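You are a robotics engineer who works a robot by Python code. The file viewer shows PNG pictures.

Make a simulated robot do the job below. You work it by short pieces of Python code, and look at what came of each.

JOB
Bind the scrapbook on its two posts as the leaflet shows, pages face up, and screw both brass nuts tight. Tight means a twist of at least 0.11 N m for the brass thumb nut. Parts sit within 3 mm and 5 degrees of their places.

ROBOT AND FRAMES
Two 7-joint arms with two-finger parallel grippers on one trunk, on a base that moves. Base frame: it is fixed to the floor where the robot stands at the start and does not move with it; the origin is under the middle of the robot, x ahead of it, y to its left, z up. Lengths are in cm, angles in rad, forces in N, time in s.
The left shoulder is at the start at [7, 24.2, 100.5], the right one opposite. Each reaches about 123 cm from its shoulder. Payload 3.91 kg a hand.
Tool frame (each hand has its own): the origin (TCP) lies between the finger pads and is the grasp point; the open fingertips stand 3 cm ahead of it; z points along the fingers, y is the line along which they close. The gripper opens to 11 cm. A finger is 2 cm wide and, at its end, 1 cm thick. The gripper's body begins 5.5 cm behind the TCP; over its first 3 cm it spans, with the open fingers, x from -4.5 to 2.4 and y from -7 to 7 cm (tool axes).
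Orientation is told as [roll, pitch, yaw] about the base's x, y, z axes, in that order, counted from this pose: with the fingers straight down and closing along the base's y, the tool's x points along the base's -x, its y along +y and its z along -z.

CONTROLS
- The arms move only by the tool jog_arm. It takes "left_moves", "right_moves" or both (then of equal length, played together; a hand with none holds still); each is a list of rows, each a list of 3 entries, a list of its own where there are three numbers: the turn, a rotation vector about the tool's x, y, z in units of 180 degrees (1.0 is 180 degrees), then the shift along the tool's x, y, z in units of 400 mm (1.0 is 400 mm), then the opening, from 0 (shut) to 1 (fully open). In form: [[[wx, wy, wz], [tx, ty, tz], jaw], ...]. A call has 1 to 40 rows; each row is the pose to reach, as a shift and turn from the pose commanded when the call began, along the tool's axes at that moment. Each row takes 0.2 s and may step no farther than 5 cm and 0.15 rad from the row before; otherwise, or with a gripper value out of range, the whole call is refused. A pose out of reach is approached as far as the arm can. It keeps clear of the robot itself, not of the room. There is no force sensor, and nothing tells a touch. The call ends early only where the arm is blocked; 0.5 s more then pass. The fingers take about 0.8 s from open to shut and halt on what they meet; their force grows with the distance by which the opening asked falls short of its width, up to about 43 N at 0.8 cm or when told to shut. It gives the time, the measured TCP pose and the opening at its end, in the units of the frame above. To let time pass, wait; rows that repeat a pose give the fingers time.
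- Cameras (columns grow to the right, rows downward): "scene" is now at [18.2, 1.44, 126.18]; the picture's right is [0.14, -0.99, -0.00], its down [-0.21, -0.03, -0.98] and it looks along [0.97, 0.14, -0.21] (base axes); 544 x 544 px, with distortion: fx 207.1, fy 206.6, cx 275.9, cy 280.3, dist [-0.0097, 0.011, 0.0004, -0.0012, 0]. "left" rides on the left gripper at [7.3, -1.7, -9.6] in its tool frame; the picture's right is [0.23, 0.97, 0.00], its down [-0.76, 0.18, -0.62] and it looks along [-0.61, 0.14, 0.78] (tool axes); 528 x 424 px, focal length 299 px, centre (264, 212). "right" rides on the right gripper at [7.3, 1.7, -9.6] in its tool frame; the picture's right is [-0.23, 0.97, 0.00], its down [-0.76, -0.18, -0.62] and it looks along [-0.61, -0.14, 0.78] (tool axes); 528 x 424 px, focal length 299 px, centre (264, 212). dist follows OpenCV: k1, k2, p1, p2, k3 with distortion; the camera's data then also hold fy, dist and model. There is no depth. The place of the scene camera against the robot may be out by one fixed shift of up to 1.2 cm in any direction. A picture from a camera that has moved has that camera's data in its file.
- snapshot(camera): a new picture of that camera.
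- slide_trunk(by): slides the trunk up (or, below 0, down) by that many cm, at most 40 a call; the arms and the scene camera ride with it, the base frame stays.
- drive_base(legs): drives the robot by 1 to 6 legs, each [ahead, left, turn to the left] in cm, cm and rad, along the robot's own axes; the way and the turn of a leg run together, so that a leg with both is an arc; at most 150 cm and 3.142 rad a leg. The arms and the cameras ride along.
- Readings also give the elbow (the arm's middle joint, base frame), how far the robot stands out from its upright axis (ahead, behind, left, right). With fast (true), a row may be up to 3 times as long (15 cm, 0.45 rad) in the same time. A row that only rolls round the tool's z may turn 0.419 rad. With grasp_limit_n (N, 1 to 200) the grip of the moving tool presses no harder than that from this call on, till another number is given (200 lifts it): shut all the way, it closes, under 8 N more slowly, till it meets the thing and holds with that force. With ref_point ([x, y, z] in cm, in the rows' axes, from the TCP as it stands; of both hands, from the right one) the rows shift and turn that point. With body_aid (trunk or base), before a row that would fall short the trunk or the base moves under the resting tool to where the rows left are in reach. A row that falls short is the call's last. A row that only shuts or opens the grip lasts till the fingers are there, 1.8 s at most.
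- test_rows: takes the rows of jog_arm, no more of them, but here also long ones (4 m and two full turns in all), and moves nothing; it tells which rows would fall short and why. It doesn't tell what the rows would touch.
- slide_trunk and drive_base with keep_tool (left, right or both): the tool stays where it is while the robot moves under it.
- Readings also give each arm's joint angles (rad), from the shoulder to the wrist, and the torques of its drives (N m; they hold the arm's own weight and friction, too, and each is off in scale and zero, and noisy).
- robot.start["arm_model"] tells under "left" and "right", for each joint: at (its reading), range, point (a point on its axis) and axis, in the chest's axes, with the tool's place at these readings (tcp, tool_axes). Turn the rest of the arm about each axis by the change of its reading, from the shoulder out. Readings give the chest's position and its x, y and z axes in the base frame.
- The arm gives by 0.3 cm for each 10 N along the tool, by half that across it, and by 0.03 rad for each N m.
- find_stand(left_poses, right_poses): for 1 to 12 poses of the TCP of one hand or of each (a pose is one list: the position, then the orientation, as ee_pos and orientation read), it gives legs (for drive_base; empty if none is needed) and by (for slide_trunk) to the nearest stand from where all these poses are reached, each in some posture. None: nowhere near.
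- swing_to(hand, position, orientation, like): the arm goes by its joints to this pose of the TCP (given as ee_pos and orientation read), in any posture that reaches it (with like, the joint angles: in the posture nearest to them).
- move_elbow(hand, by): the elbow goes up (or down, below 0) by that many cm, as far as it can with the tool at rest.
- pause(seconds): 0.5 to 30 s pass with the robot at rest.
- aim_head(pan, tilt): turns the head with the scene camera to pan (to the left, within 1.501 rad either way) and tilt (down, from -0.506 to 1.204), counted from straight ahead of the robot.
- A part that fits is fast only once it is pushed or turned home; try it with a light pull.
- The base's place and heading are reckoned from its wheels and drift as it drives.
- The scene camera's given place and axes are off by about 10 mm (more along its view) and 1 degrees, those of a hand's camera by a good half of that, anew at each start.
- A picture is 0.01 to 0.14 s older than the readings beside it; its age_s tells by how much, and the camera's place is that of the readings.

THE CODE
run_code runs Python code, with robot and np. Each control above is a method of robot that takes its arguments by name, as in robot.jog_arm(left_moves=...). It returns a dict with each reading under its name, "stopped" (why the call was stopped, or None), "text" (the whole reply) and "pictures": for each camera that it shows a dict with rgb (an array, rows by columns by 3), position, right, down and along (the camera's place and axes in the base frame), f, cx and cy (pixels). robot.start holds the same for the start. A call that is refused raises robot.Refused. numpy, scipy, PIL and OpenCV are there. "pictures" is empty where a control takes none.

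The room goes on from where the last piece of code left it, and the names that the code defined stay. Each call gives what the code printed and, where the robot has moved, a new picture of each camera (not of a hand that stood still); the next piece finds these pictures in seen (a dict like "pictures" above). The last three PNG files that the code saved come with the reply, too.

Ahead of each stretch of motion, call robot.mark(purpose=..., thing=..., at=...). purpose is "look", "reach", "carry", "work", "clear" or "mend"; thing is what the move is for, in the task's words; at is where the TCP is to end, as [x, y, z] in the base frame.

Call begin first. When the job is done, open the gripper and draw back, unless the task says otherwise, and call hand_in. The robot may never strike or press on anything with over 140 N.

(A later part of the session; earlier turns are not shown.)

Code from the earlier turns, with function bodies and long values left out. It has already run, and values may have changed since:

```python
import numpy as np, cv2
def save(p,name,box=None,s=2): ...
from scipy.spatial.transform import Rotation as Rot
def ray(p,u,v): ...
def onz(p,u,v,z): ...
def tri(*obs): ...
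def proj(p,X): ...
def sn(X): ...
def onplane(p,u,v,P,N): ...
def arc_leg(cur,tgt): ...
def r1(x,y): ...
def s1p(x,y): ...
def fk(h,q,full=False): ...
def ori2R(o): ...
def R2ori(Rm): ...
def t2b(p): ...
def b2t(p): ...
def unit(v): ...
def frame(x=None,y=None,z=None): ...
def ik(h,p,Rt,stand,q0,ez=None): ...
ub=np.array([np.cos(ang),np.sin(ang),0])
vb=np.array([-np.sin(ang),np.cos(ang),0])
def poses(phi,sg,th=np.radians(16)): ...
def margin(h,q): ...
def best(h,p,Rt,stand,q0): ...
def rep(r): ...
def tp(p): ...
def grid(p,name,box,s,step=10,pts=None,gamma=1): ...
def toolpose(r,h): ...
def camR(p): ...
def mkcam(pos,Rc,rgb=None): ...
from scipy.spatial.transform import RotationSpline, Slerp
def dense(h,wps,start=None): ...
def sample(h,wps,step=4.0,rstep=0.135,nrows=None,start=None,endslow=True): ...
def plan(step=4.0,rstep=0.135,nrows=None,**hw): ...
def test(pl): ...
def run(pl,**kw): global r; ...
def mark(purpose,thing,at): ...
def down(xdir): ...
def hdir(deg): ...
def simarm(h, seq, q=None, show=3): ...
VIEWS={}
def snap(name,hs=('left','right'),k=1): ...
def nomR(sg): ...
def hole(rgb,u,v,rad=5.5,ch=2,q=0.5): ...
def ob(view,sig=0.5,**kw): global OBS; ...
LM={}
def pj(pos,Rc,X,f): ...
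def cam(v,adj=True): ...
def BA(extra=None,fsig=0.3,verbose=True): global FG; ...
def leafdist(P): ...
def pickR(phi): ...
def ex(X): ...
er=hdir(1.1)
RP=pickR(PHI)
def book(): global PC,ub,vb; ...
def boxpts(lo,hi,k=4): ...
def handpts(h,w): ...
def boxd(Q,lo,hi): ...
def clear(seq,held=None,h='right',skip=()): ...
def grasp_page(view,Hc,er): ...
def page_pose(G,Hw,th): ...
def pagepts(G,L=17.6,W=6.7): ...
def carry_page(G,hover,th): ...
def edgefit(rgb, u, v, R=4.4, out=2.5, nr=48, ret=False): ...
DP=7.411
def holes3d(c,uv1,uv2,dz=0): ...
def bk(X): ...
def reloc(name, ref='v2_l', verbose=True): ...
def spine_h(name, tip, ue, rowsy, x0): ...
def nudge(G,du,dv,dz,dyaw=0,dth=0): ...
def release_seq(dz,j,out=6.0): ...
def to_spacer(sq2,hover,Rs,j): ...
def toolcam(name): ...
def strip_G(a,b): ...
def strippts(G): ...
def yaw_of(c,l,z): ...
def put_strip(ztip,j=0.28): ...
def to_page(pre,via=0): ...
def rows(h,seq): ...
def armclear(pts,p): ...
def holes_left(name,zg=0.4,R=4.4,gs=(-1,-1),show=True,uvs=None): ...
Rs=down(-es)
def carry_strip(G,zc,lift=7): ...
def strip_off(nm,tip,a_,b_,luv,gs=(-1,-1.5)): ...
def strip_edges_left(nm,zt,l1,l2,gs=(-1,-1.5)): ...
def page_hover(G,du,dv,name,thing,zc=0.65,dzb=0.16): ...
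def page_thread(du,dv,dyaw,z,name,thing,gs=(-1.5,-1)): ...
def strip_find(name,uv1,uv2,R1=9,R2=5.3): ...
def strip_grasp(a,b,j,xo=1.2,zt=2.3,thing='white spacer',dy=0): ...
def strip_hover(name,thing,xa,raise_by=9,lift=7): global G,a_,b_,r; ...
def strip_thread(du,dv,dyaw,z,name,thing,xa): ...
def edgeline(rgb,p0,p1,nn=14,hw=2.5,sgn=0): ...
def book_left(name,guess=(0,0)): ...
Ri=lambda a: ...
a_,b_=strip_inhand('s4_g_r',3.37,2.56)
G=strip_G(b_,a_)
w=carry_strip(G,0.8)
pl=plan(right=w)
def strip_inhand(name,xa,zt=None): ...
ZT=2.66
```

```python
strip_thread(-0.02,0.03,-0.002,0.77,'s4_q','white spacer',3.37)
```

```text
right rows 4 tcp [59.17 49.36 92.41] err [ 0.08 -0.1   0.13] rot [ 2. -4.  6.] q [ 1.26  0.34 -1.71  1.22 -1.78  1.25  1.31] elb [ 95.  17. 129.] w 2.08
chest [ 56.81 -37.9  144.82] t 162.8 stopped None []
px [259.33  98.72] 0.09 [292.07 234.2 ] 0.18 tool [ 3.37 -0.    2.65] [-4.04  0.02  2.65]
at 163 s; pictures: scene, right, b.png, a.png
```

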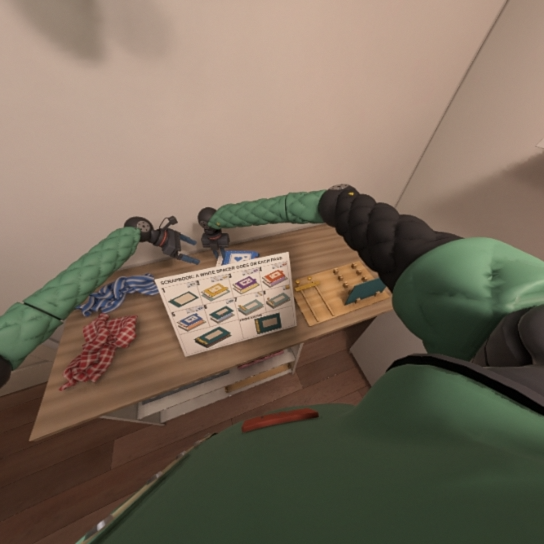

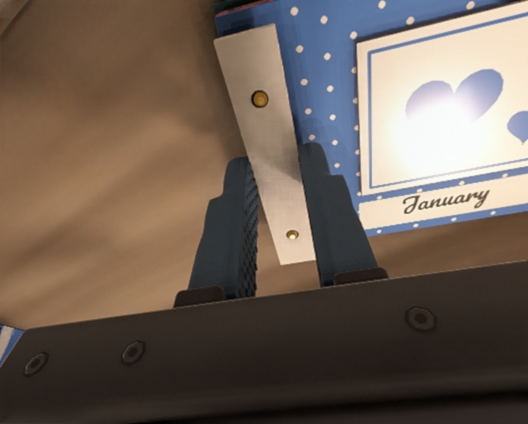

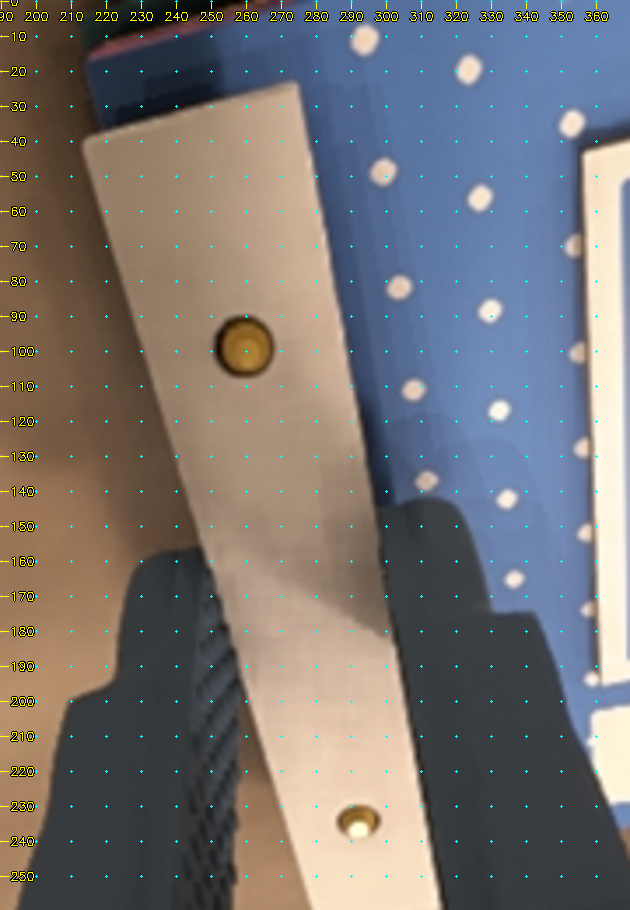

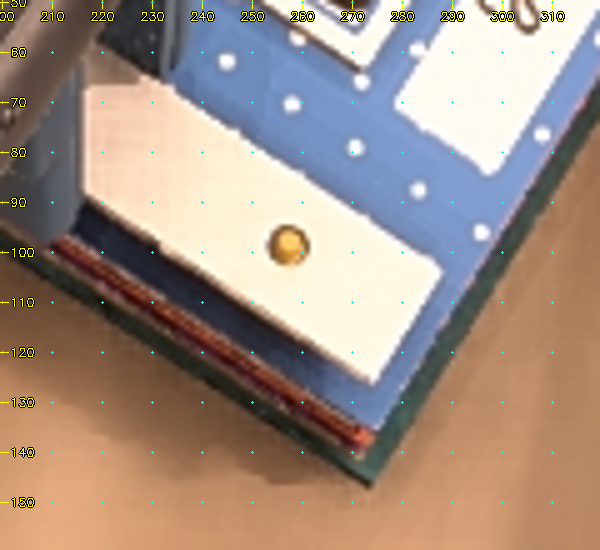

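```python
sq=put_strip(88.52);sq=[(p-0.02*ub,Rq,j) for p,Rq,j in sq]
mark("work","white spacer",sq[-1][0]);run({'right':sq})
gG=np.array([104.7,8.05,95.9]);pre=gG+[-0.5,0,8.8]
RACK={}
for phi in (34,36):
    pl2=plan(right=to_page(pre)+[(gG,pickR(np.radians(phi)),0.22)],rstep=0.14);print(phi,test(pl2))
clear(pl2['right']);q=simarm('right',pl2['right'],show=4)
```

```text
right rows 3 tcp [59.2  49.44 91.31] err [ 0.1  -0.01  0.04] rot [ 1. -6.  6.] q [ 1.25  0.33 -1.71  1.2  -1.79  1.24  1.3 ] elb [ 95.  17. 128.] w 3.04
chest [ 56.82 -37.92 144.82] t 163.9 stopped None []
34 every row is in reach
36 every row is in reach
{'other-body': (2.0, 0), 'other-fing': (4.7, 0), 'table-fing': (4.4, 0), 'wall-cam': (1.8, 0)}
0 [59.1 49.5 93.5] res 0.0 [ 1.26  0.34 -1.7   1.24 -1.77  1.26  1.32] elb [ 95.  19. 128.] wr [ 59.  49. 112.] [13.2, 99.0]
4 [ 70.7  45.1 102. ] res 0.0 [ 1.34  0.6  -1.68  1.54 -1.75  1.33  1.54] elb [108.  15. 133.] wr [ 71.  45. 121.] [18.4, 99.0]
8 [ 84.5  38.7 106.9] res 0.0 [ 1.38  0.87 -1.68  1.77 -1.78  1.4   1.83] elb [120.   6. 137.] wr [ 83.  39. 126.] [20.0, 99.0]
12 [ 95.  28. 109.] res 0.0 [ 1.4   1.11 -1.72  2.02 -1.91  1.52  2.14] elb [128.  -4. 139.] wr [ 91.  28. 127.] [15.5, 99.0]
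16 [ 99.5  12.6 109. ] res 0.0 [ 1.37  1.31 -1.79  2.33 -2.11  1.68  2.44] elb [132. -14. 140.] wr [ 92.  12. 126.] [16.4, 99.0]
20 [104.6   8.  100.1] res 0.0 [ 1.21  1.22 -1.96  2.27 -2.47  1.94  2.77] elb [131. -11. 136.] wr [ 90.   8. 113.] [13.6, 99.0]
22 [104.7   8.   95.9] res 0.0 [ 1.16  1.15 -2.    2.19 -2.53  1.97  2.82] elb [129.  -8. 133.] wr [ 89.   8. 107.] [11.4, 99.0]
at 164 s; pictures: scene, right
```

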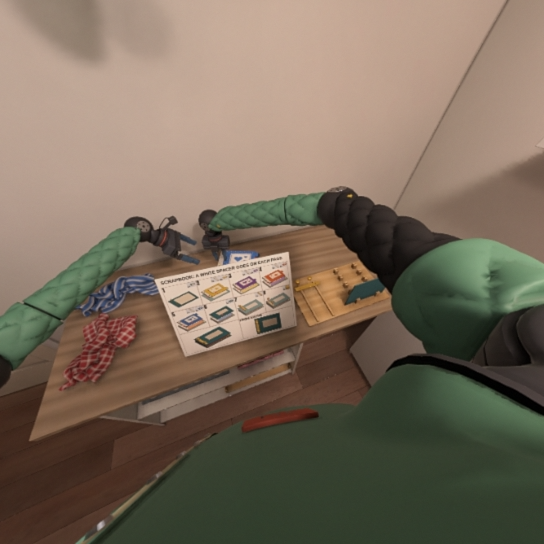

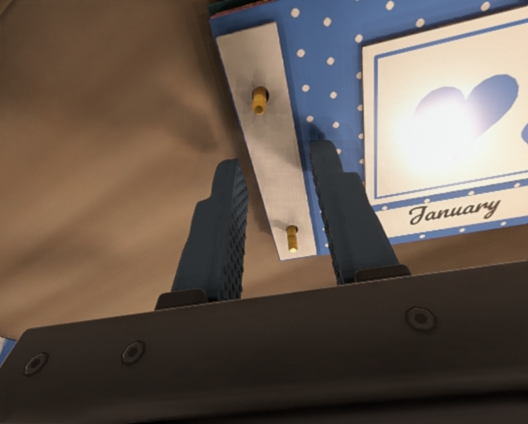

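```python
pl=plan(right=to_page(pre),rstep=0.14)
mark("reach","front cover",pre);run(pl);V=snap('g_h',k=3)
c=cam('g_h_r')
grid(VIEWS['g_h_r'],'a.png',(200,0,440,300),3.6,gamma=0.7,pts=proj(c,[[102.97,7.95,100.5],[115.58,8.3,100.5],LM['gBL']]))
save(VIEWS['g_h_l'],'b.png',(90,0,420,200),3);print(book_left('g_h_l',(-1.5,-1)))
```

```text
right rows 21 tcp [104.07   8.06 104.8 ] err [-0.13  0.01  0.1 ] rot [ 2. -1.  2.] q [ 1.33  1.29 -1.93  2.34 -2.36  1.88  2.72] elb [132. -15. 139.] w 2.68
chest [ 57.26 -38.36 144.59] t 169.2 stopped None []
(array([-0.09,  0.14,  0.  ]), array([0.08, 0.14]))
at 169 s; pictures: scene, right, a.png, b.png
```

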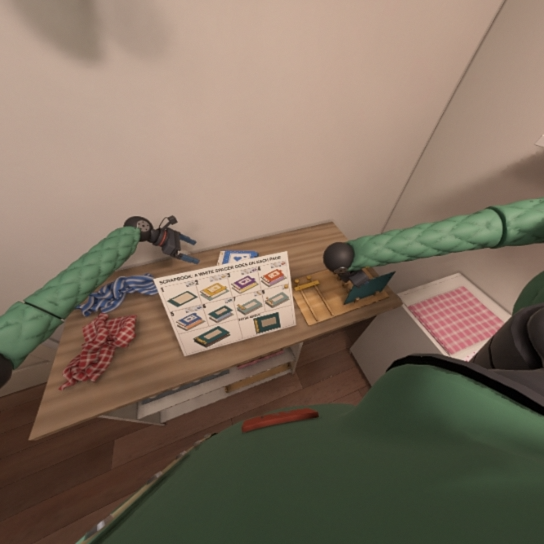

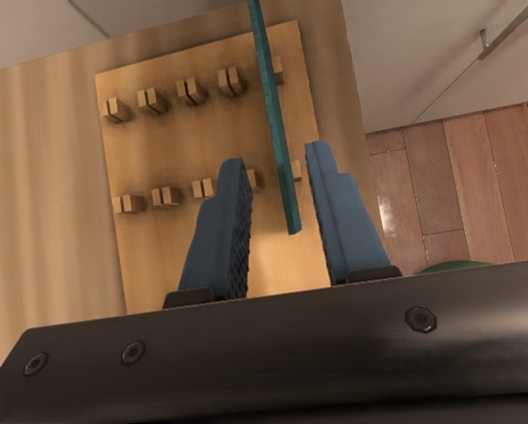

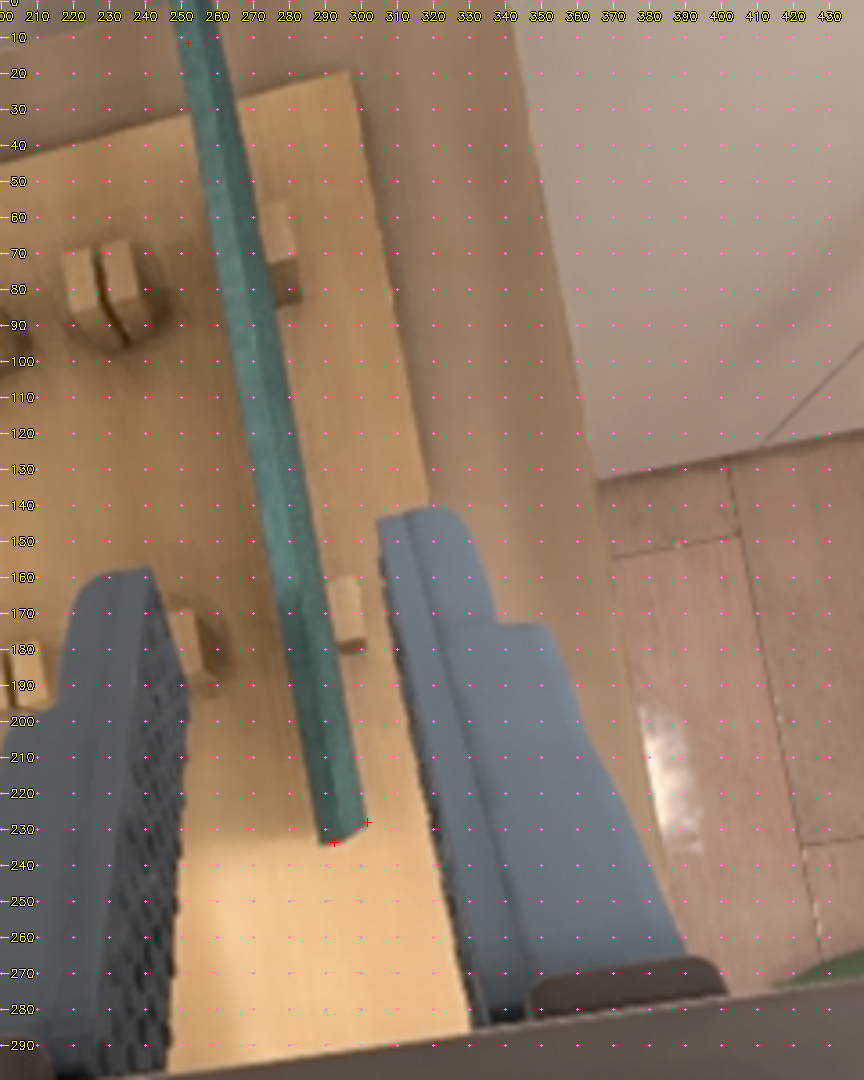

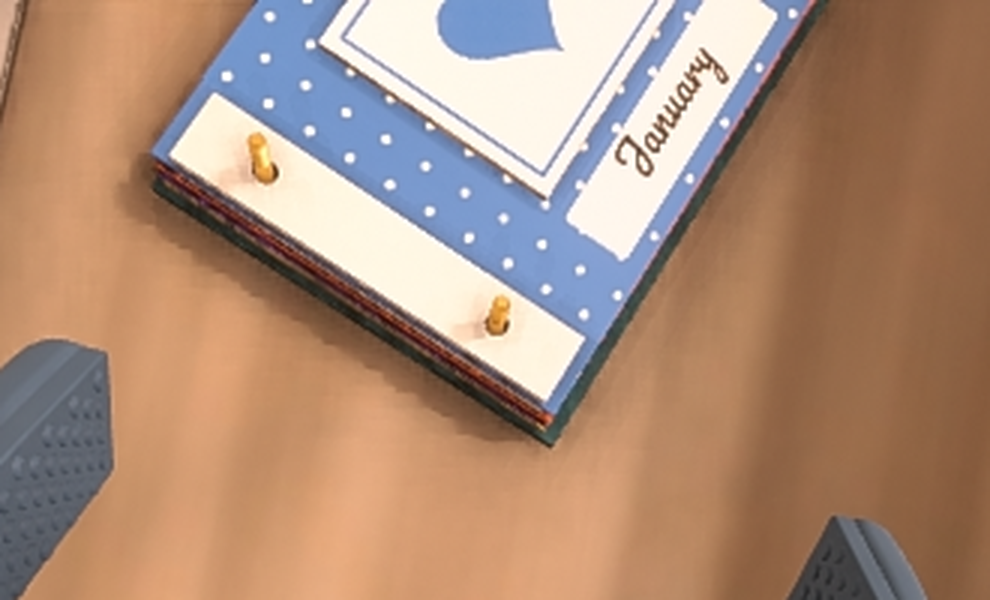

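```python
Xg=onz(c,291.5,234.3,100.5);print(Xg,onz(c,249.3,1,100.5))
gG=np.array([Xg[0]+1.8,Xg[1]+0.06,95.9])
pl=plan(right=[(gG,RP,0.22)],step=3,rstep=0.07);pl['right']+=[(gG,RP,0.22),(gG,RP,0.0)]
mark("reach","front cover",gG)
run(pl);V=snap('g_g',('right',),k=2)
G=grasp_page('g_g_r',np.array([Xg[0]+17.84,Xg[1]+0.35,93.65]),er);G[0][1]=0.0;print(G[0],proj(cam('g_g_r'),Xg))
TH=np.radians(10.5)
w=carry_page(G,PC+[0,0,1.0],TH);pl=plan(right=w)
clear(pl['right'],pagepts(G,17.9,6.9));q=simarm('right',pl['right'],show=6)
im=np.hstack([VIEWS['o_g_r']['rgb'][:280,220:320],VIEWS['g_g_r']['rgb'][:280,220:320]]);grid(im,'b.png',(0,0,200,280),4,gamma=0.7)
```

```text
[102.94   8.01 100.5 ] [116.22   8.35 100.5 ]
right rows 7 tcp [104.73   8.1   96.06] err [-0.01  0.03  0.16] rot [ 0. -1. -2.] q [ 1.2   1.13 -2.03  2.18 -2.52  2.    2.85] elb [128.  -8. 134.] w 0.33
chest [ 57.25 -38.14 144.69] t 171.1 stopped None []
[ 6.98  0.   14.68] [[263.32 222.58]]
{'table-body': (2.5, 26), 'table-cam': (4.7, 26), 'table-held': (2.2, 0), 'wall-cam': (2.3, 26), 'wall-held': (4.0, 23)}
0 [104.7   8.1  98.1] res 0.0 [ 1.22  1.16 -2.02  2.23 -2.5   1.99  2.82] elb [129.  -8. 134.] wr [ 89.   8. 109.] [12.0, 99.0]
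6 [103.5  11.7 119. ] res 0.0 [ 1.52  1.39 -1.76  2.43 -2.14  1.88  2.47] elb [134. -18. 143.] wr [ 93.  10. 135.] [23.6, 99.0]
12 [ 97.   29.1 120.3] res 0.0 [ 1.52  1.28 -1.65  2.15 -1.93  1.3   2.01] elb [132. -12. 143.] wr [ 96.  23. 138.] [24.4, 99.0]
18 [ 87.   37.5 113.3] res 0.0 [ 1.27  1.15 -1.53  1.86 -1.29  0.74  1.09] elb [129.  -6. 137.] wr [ 99.  33. 127.] [22.0, 99.0]
24 [77.1 44.9 97.1] res 0.0 [ 0.86  0.69 -1.19  1.18 -0.62  1.22 -0.07] elb [113.   3. 117.] wr [ 95.  48. 102.] [24.4, 99.0]
26 [74.7 45.7 93.8] res 0.0 [ 0.85  0.57 -1.17  1.01 -0.59  1.38 -0.2 ] elb [108.   6. 114.] wr [93. 50. 97.] [22.0, 99.0]
at 171 s; pictures: scene, right, b.png
```

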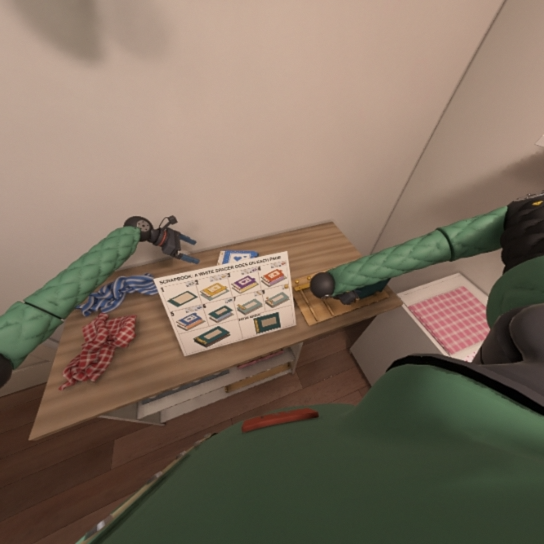

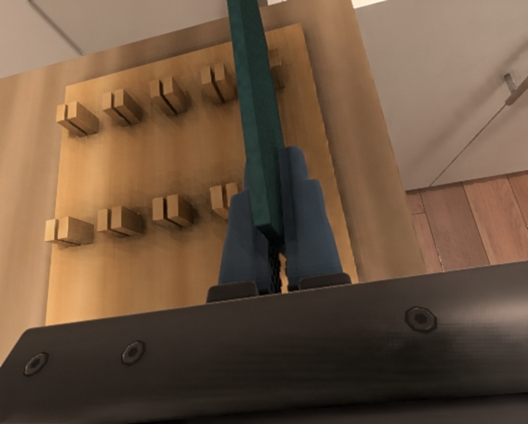

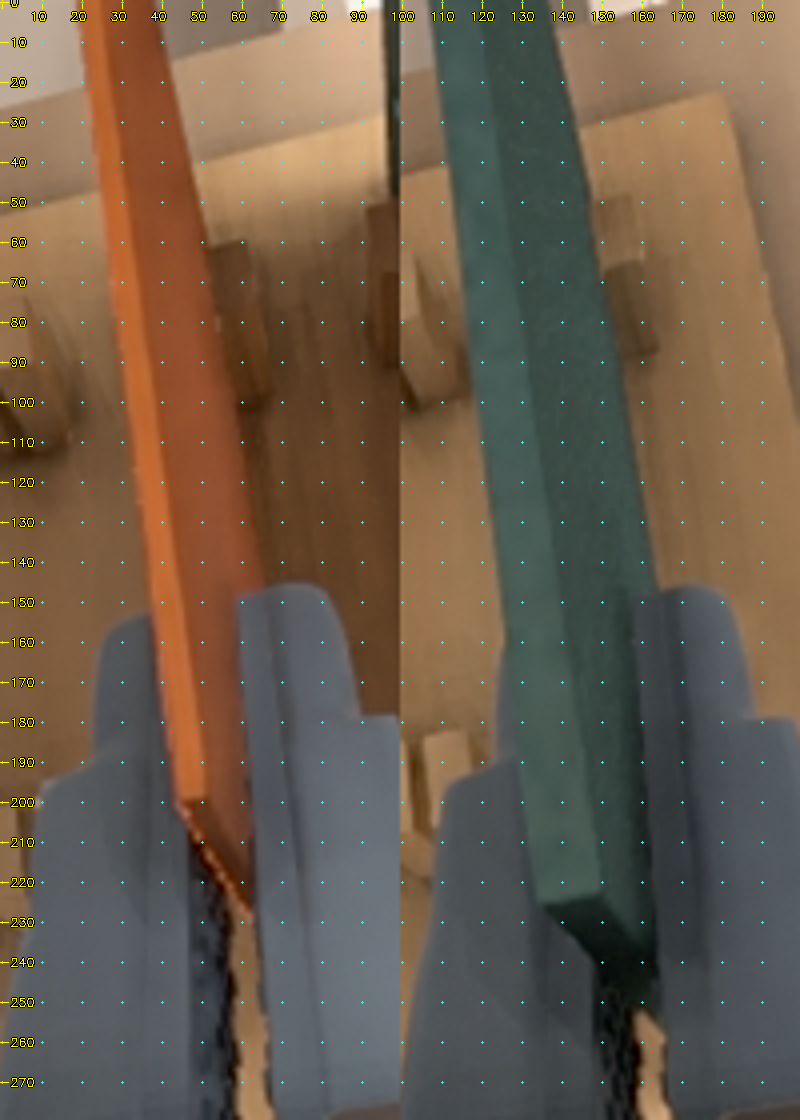

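```python
TH=np.radians(9.5)
page_hover(G,-0.12,0.05,'g_i','front cover',zc=1.0,dzb=0.0)
grid(VIEWS['g_i_l'],'a.png',(115,0,310,155),6,gamma=0.7)
```

```text
right rows 28 tcp [74.7  45.78 93.8 ] err [0.01 0.02 0.26] rot [ 0. -4. -1.] q [ 0.88  0.58 -1.21  0.99 -0.55  1.38 -0.24] elb [108.   5. 116.] w 0.33
chest [ 57.05 -38.06 144.62] t 177.9 stopped None []
at 178 s; pictures: scene, right, b.png, a.png
```

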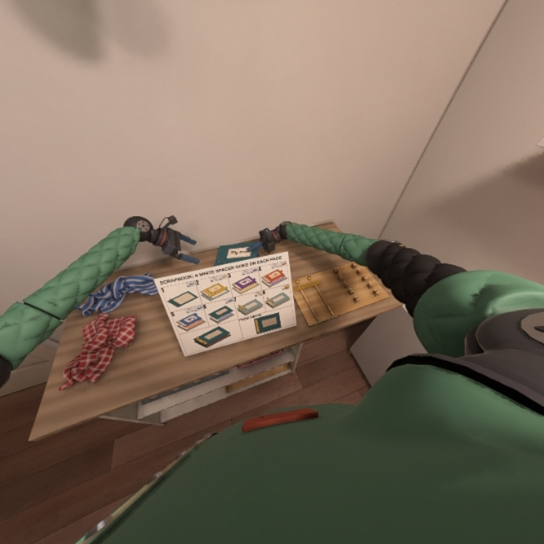

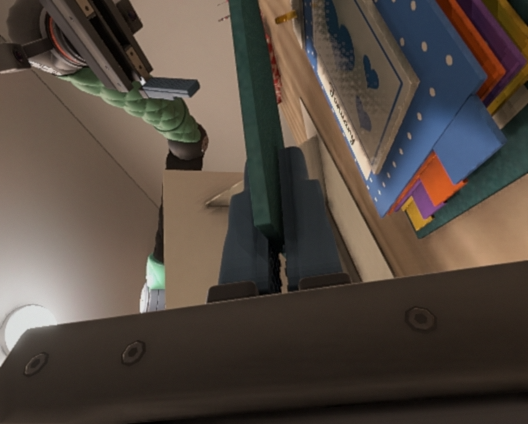

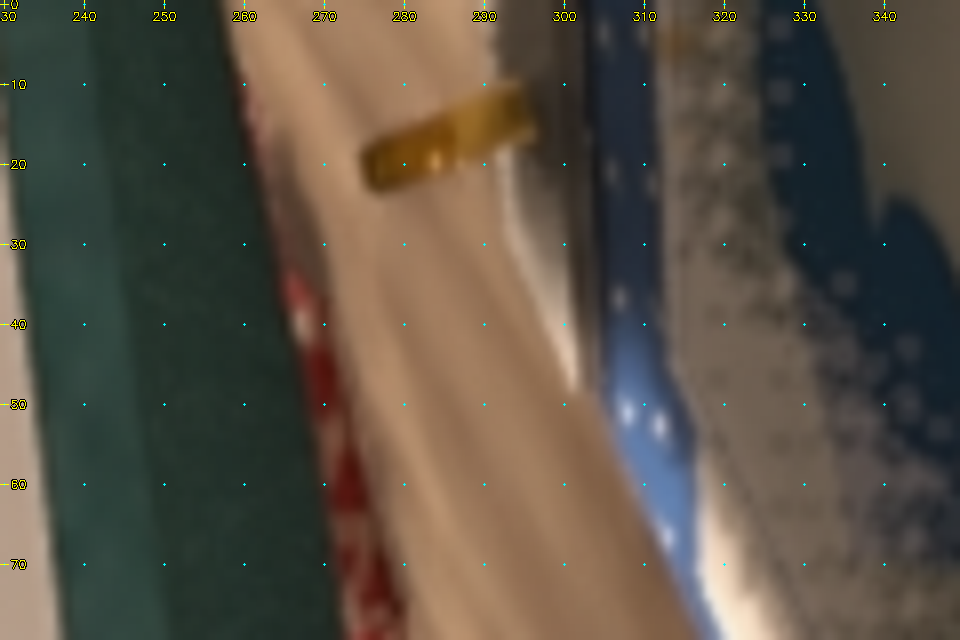

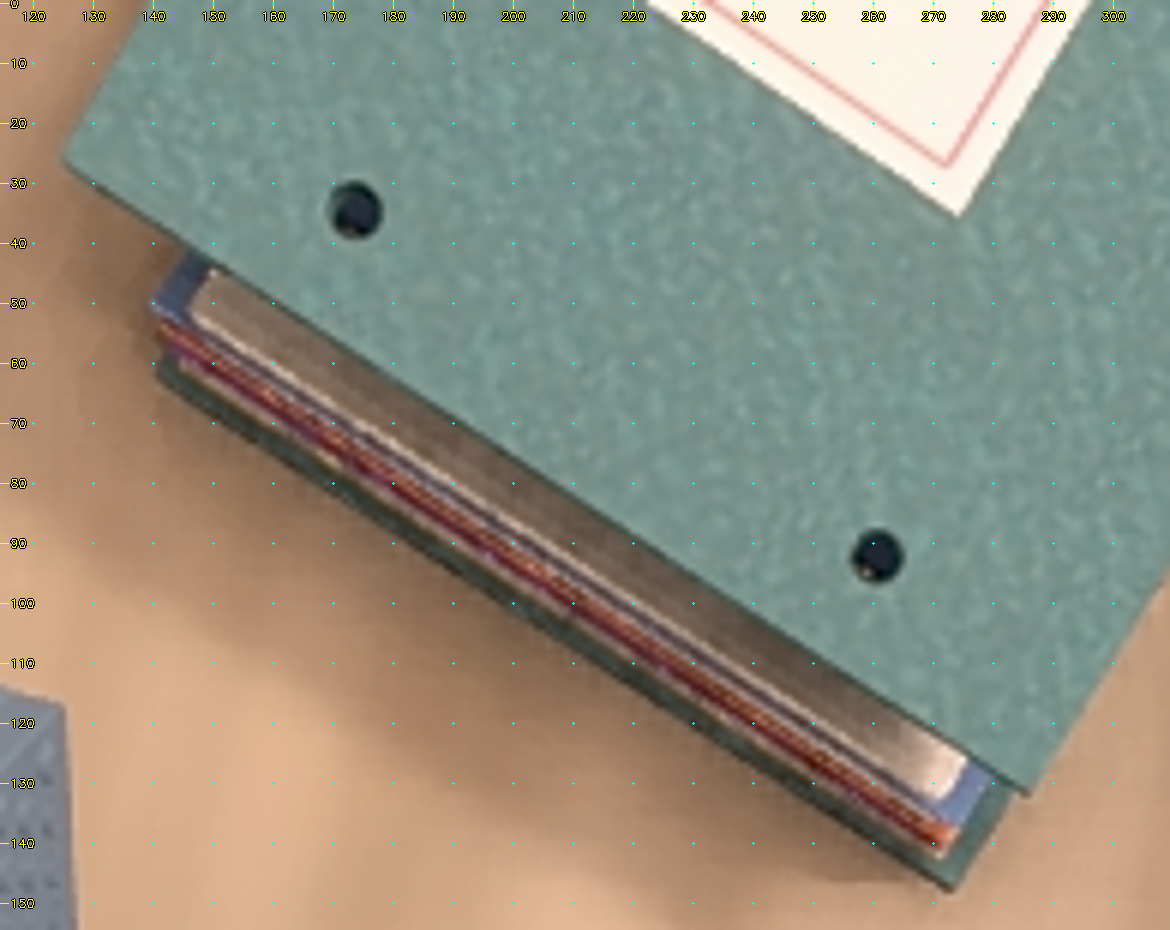

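```python
holes_left('g_i_l',1.4,gs=(-1.5,-1),uvs=((260.7,92.3),(173.7,34.5)),show=False)
print(spine_h('g_i_r',(275,20.8),-1.3,range(4,60,8),lambda y:257.5+0.2*y))
```

```text
book [-0.06  0.07] 0.0031 [0.09 0.58] px [([260.8, 92.34], 4.38, 0.1), ([173.83, 34.58], 4.63, 0.15)]
 by spacing [ 0.03 -0.04  1.38] yaw -0.0006
 at z [ 0.02 -0.05  1.4 ] yaw -0.0006
[[258.76  -1.3   -3.     0.74]
 [260.65  -1.3   -3.66   0.73]
 [262.91  -1.3   -4.37   0.69]
 [263.42  -1.3   -5.06   0.78]
 [264.63  -1.3   -5.81   0.82]
 [266.73  -1.3   -6.65   0.8 ]
 [268.76  -1.3   -7.54   0.77]]
at 178 s; pictures: none, as the robot has not moved
```

```python
pe,Re=nudge(G,-0.10,0.09,-0.78,0)
mark("carry","front cover",pe)
run(plan(right=[(pe,Re,0)],nrows=3));V=snap('g_j',k=4)
holes_left('g_j_l',0.6,gs=(-1.5,-1))
grid(VIEWS['g_j_r'],'b.png',(230,0,350,80),8)
```

```text
right rows 3 tcp [74.72 45.84 92.89] err [ 0.09 -0.05  0.13] rot [ 0. -4. -1.] q [ 0.88  0.57 -1.21  0.97 -0.55  1.38 -0.25] elb [107.   5. 115.] w 0.33
chest [ 57.04 -38.03 144.62] t 178.7 stopped None []
book [-0.05  0.06] 0.0035 [0.08 0.42] px [([258.68, 97.32], 4.3, 0.19), ([174.75, 41.73], 4.52, 0.11)]
 by spacing [-0.01 -0.    0.56] yaw -0.0016
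 at z [-0.03 -0.01  0.6 ] yaw -0.0016
at 179 s; pictures: scene, right, a.png, b.png
```

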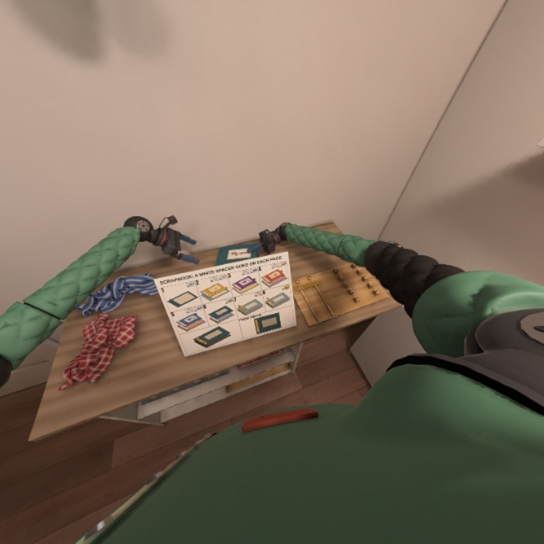

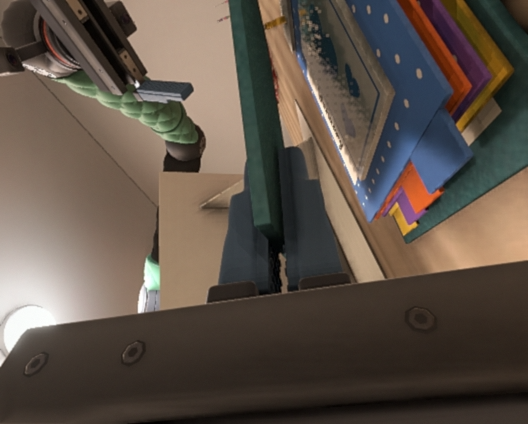

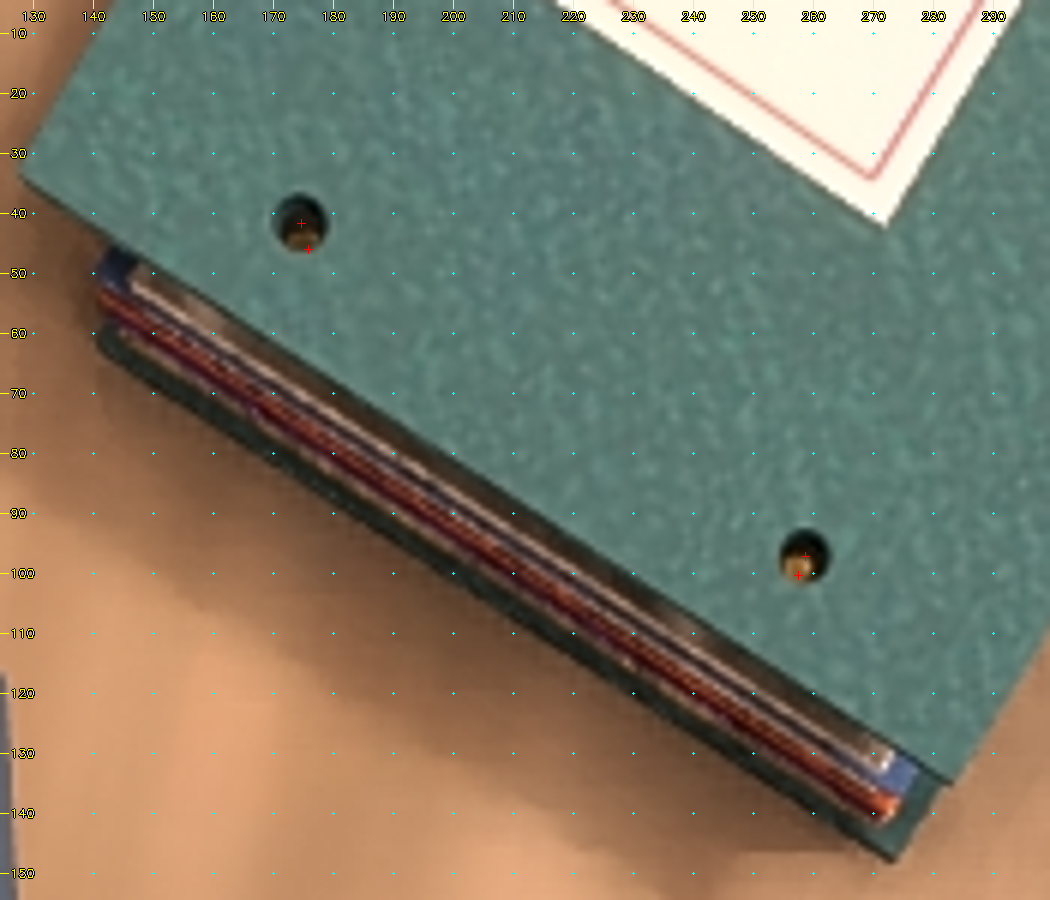

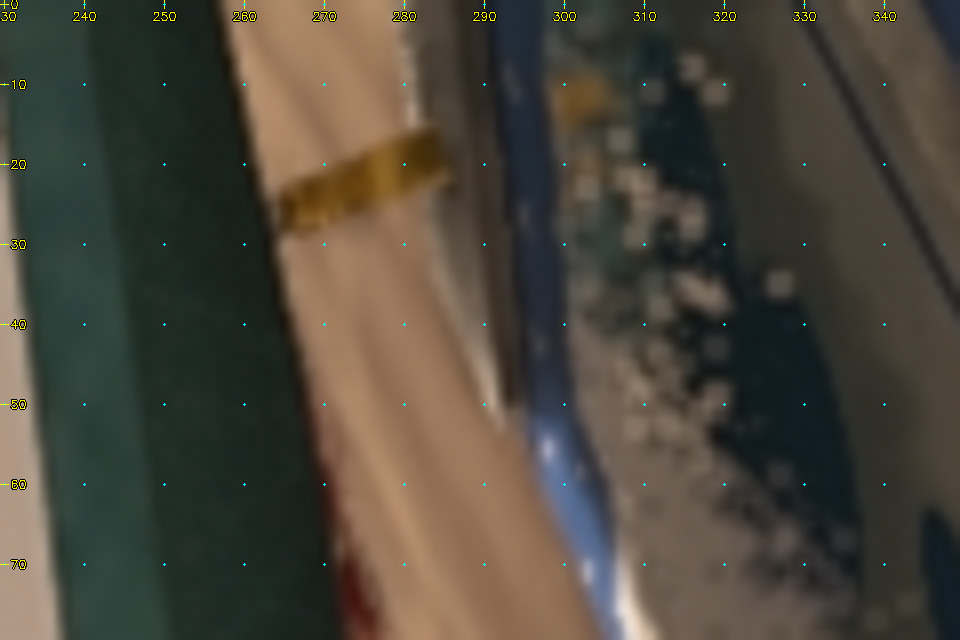

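```python
p1,Re=nudge(G,-0.05,0.06,-0.05,0);pe=p1+[0,0,-0.72]
mark("work","front cover",pe)
run({'right':[(p1,Re,0),(p1-[0,0,0.12],Re,0),(p1-[0,0,0.32],Re,0),(p1-[0,0,0.55],Re,0),(pe,Re,0)]});V=snap('g_k',k=4)
holes_left('g_k_l',-0.2,gs=(-1.5,-1))
grid(VIEWS['g_k_r'],'b.png',(230,0,350,80),8)
```

```text
right rows 5 tcp [74.73 45.98 92.23] err [0.13 0.02 0.24] rot [4. 1. 2.] q [ 0.87  0.55 -1.2   0.94 -0.55  1.4  -0.27] elb [107.   5. 115.] w 0.33
chest [ 57.06 -38.07 144.63] t 180.0 stopped None []
book [-0.06  0.14] 0.0036 [0.08 0.07] px [([256.23, 101.05], 3.02, 0.13), ([173.5, 47.26], 4.15, 0.26)]
 by spacing [-0.17 -0.02  0.07] yaw 0.0059
 at z [-0.05  0.05 -0.2 ] yaw 0.006
at 180 s; pictures: scene, right, a.png, b.png
```

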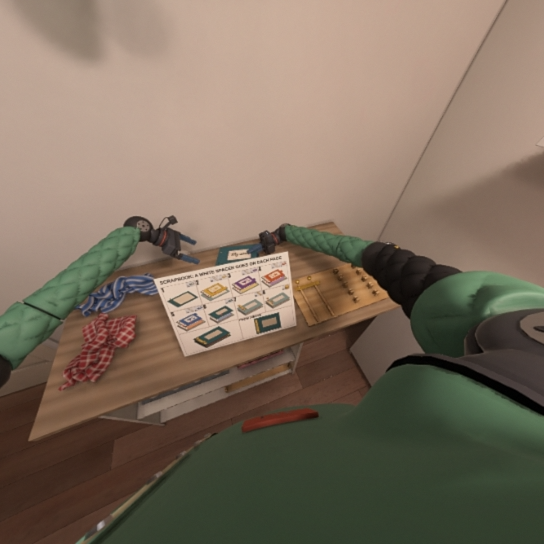

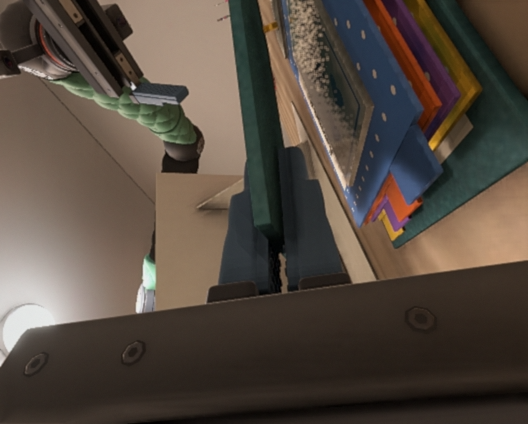

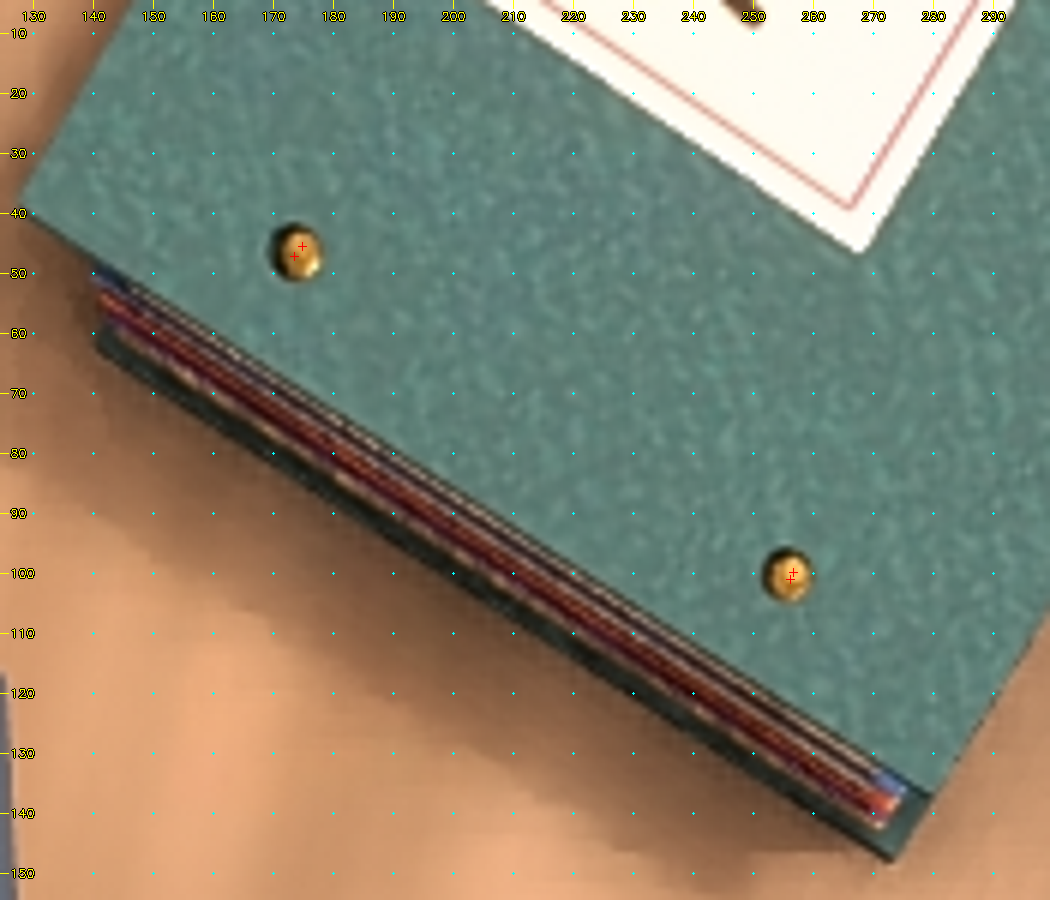

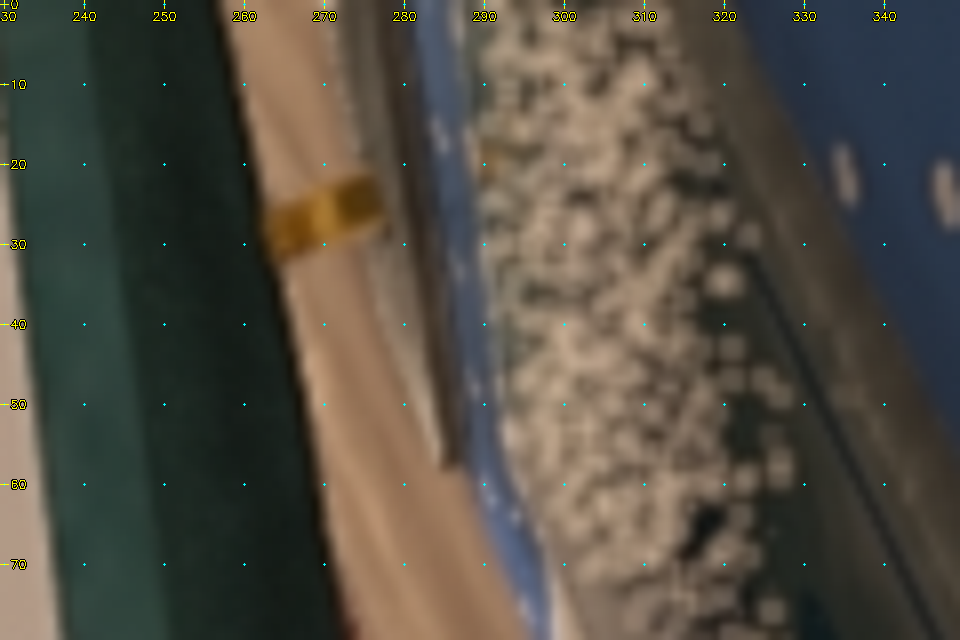

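```python
sq,sq2=release_seq(0.42,0.22,6.0);sq=[(p-0.03*vb,Rq,j) for p,Rq,j in sq]
clear(sq+sq2)
mark("work","front cover",sq[-1][0]);run({'right':sq})
hv=np.array([93.3,21.47,91.9]);j=2.9/11
st=list(sq2[-1]);Ri=lambda a: Slerp([0,1],Rot.from_matrix([st[1],Rs]))(a).as_matrix()
w=[([88,41,100],Ri(0.25),None),([94.5,33,101],Ri(0.65),j),([95,24,97],Ri(0.95),j),(hv+[0,0,1.2],Rs,j),(hv,Rs,j)]
sq3=sq2+sample('right',w,start=st);clear(sq3)
mark("reach","brass bar",hv);run({'right':sq3});V=snap('br_h',k=3)
c=cam('br_h_r');gs=proj(c,[[88.39,21.4,88.1],[95.79,21.58,88.1]]);print(gs)
grid(VIEWS['br_h_r'],'a.png',(200,0,440,260),4,pts=gs)
save(VIEWS['br_h_l'],'b.png',(90,0,420,200),3);print(book_left('br_h_l',(-1.5,-1)))
```

```text
{'table-body': (0.2, 6), 'table-cam': (2.4, 1), 'table-fing': (2.4, 5), 'table-wrist': (2.9, 6), 'wall-cam': (2.1, 5), 'wall-wrist': (4.9, 5)}
right rows 6 tcp [74.67 45.96 91.92] err [0.05 0.04 0.35] rot [-2. -3.  0.] q [ 0.87  0.55 -1.21  0.93 -0.55  1.4  -0.27] elb [106.   5. 115.] w 2.45
chest [ 57.04 -38.06 144.62] t 181.4 stopped None []
{'table-body': (0.2, 0), 'table-cam': (2.4, 0), 'table-fing': (2.4, 0), 'table-wrist': (2.9, 0), 'wall-cam': (2.4, 0)}
right rows 20 tcp [93.29 21.23 92.06] err [-0.01 -0.24  0.16] rot [ 1.  0. -0.] q [ 0.97  1.13 -1.52  1.98 -2.03  1.22 -0.67] elb [128. -10. 130.] w 2.84
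chest [ 57.19 -38.42 144.7 ] t 186.5 stopped None []
[[255.24  49.38]
 [288.11 197.71]]
(array([-0.05,  0.12,  0.  ]), array([0.08, 0.24]))
at 187 s; pictures: scene, right, a.png, b.png
```

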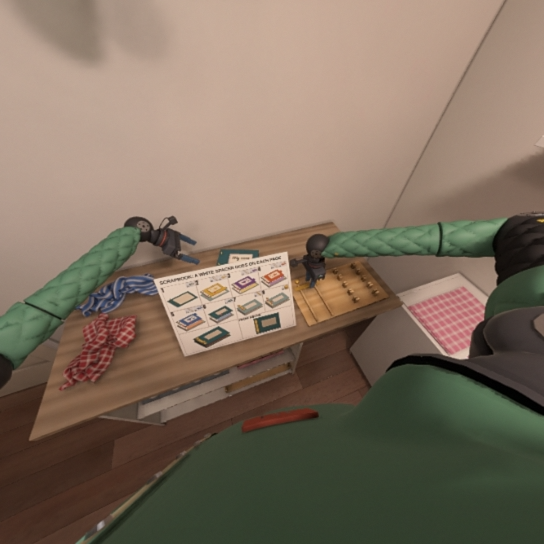

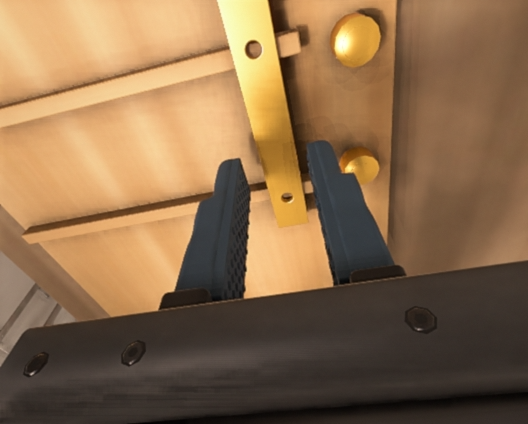

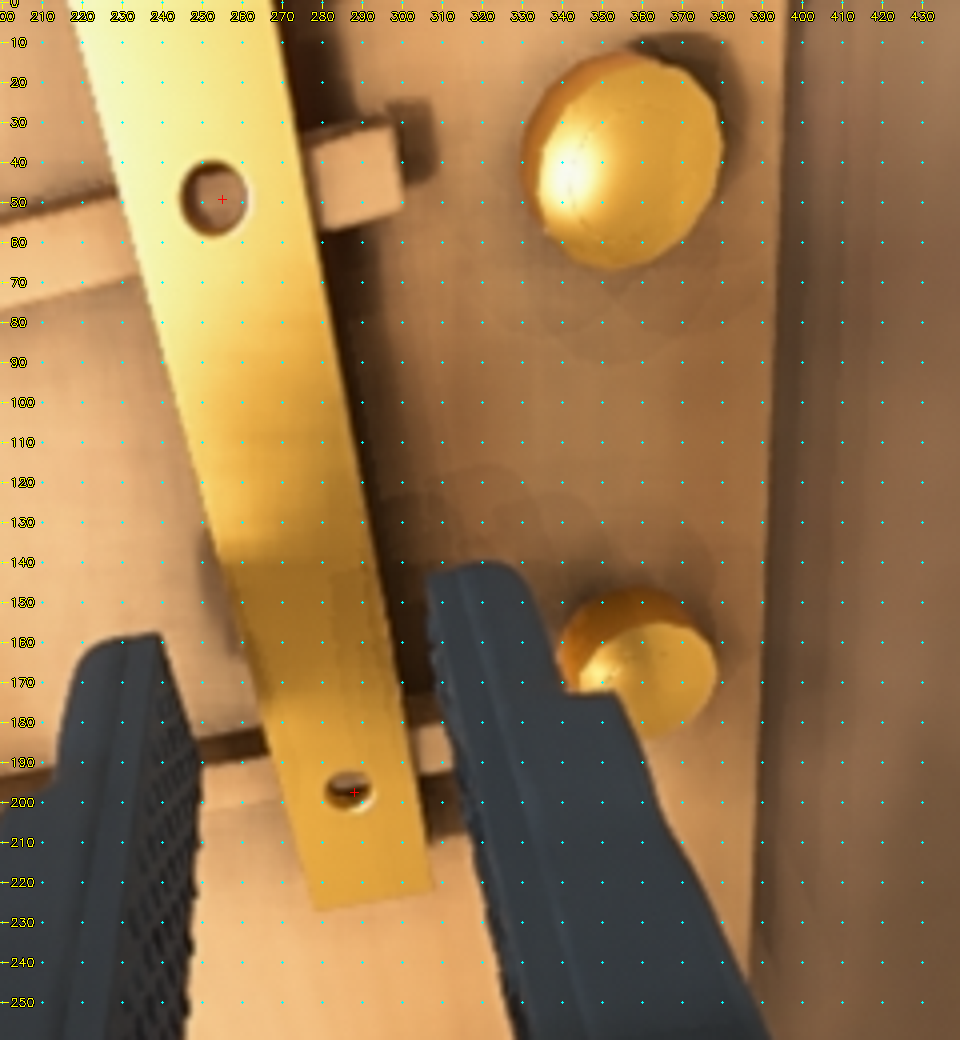

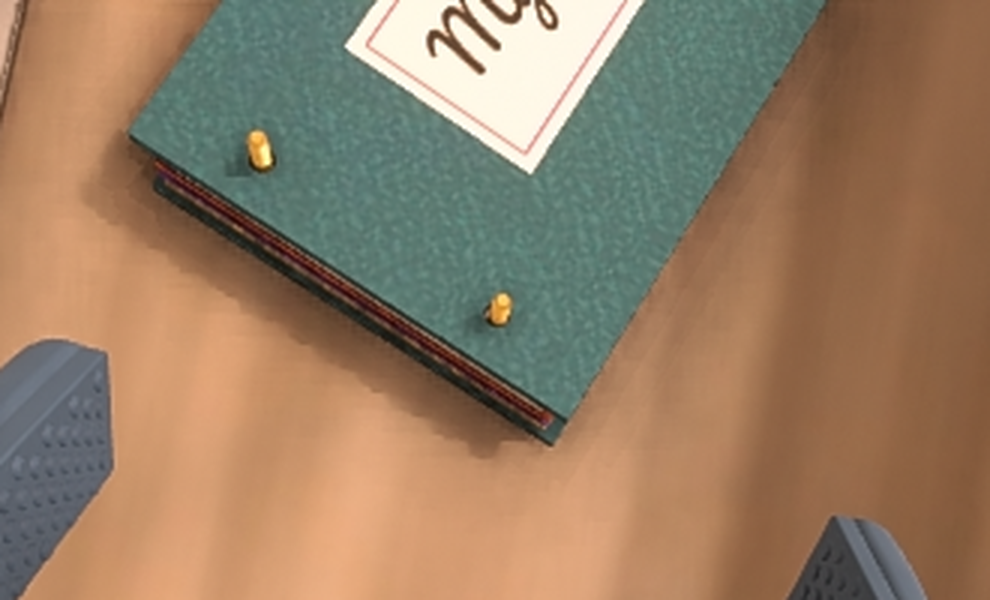

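```python
a_,b_=strip_find('br_h_r',(253.3,49),(286.8,197.3),9,5.3)
strip_grasp(a_,b_,2.7/11,xo=1.2,zt=2.42,thing='brass bar');V=snap('br_g',('right',),k=2)
ZT=2.42
a_,b_=strip_inhand('br_g_r',4.9)
G=strip_G(b_,a_);BOFF=-0.13*ub+0.09*vb
w=carry_strip(G,0.8);pl=plan(right=w);clear(pl['right'],strippts(G));q=simarm('right',pl['right'],show=5)
```

```text
in tool [4.85 0.08 4.08] [-2.56  0.06  4.08] 0.06952164273815828 0.20315862323805936
right rows 7 tcp [93.32 21.49 90.49] err [-0.03 -0.05  0.25] rot [6. 0. 1.] q [ 0.95  1.12 -1.53  1.96 -2.05  1.2  -0.67] elb [128. -10. 129.] w 1.69
chest [ 57.19 -38.44 144.7 ] t 188.3 stopped None []
px [248.88  56.82] 0.06 [286.08 214.68] 0.13 tool [ 4.92 -0.    2.48] [-2.49 -0.03  2.48]
{'other-body': (2.2, 19), 'other-wrist': (4.8, 19), 'table-fing': (3.2, 0), 'table-held': (3.3, 0), 'wall-cam': (3.2, 18)}
0 [93.3 21.5 92.3] res 0.0 [ 0.97  1.13 -1.52  1.98 -2.01  1.23 -0.67] elb [128.  -9. 129.] wr [ 93.  22. 111.] [12.8, 99.0]
5 [92.5 30.7 99.5] res 0.0 [ 1.06  1.04 -1.43  1.87 -1.9   1.36 -0.32] elb [126.  -4. 130.] wr [ 92.  31. 118.] [16.0, 99.0]
10 [81.9 40.  99.5] res 0.0 [ 1.08  0.79 -1.38  1.66 -1.92  1.45  0.34] elb [117.   5. 126.] wr [ 82.  40. 118.] [16.5, 99.0]
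15 [67.2 46.  97.7] res 0.0 [ 1.07  0.5  -1.33  1.44 -1.99  1.5   1.02] elb [104.  12. 122.] wr [ 67.  46. 117.] [11.6, 99.0]
19 [58.6 48.  93. ] res 0.0 [ 1.04  0.33 -1.34  1.26 -2.05  1.47  1.25] elb [ 95.  15. 119.] wr [ 59.  48. 112.] [6.5, 99.0]
at 188 s; pictures: scene, right
```

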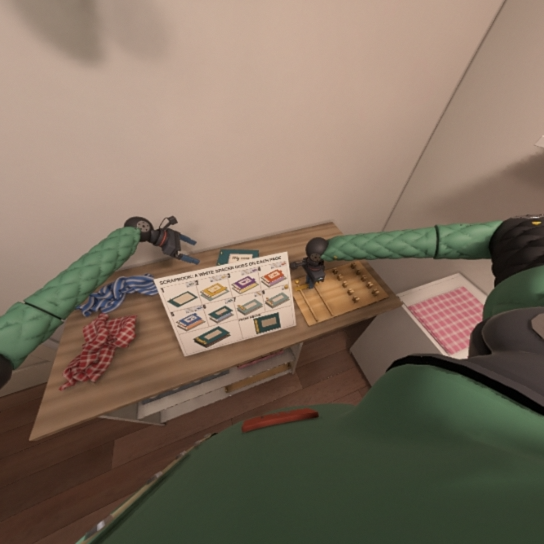

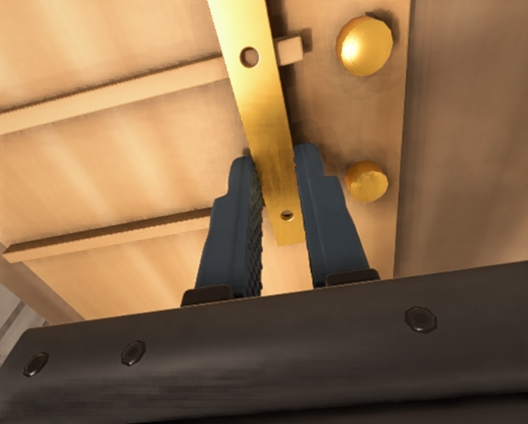

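```python
strip_hover('br_p','brass bar',4.92,raise_by=12)
```

```text
{'other-body': (2.2, 19), 'other-wrist': (4.8, 19), 'table-fing': (3.2, 0), 'table-held': (3.3, 0), 'wall-cam': (3.2, 18)}
right rows 20 tcp [58.69 47.9  93.05] err [ 0.12 -0.08  0.08] rot [1. 1. 4.] q [ 1.38  0.33 -1.89  1.28 -1.66  1.15  1.35] elb [ 95.  19. 134.] w 1.69
chest [ 56.74 -37.98 144.66] t 195.6 stopped None []
px [249.42  56.07] 0.15 [286.77 215.04] 0.11 tool [4.96 0.03 2.4 ] [-2.45  0.01  2.4 ]
kin [0.04 3.79 0.76] [ 0.08 -3.62  0.75]
at 196 s; pictures: scene, right, a.png, b.png
```

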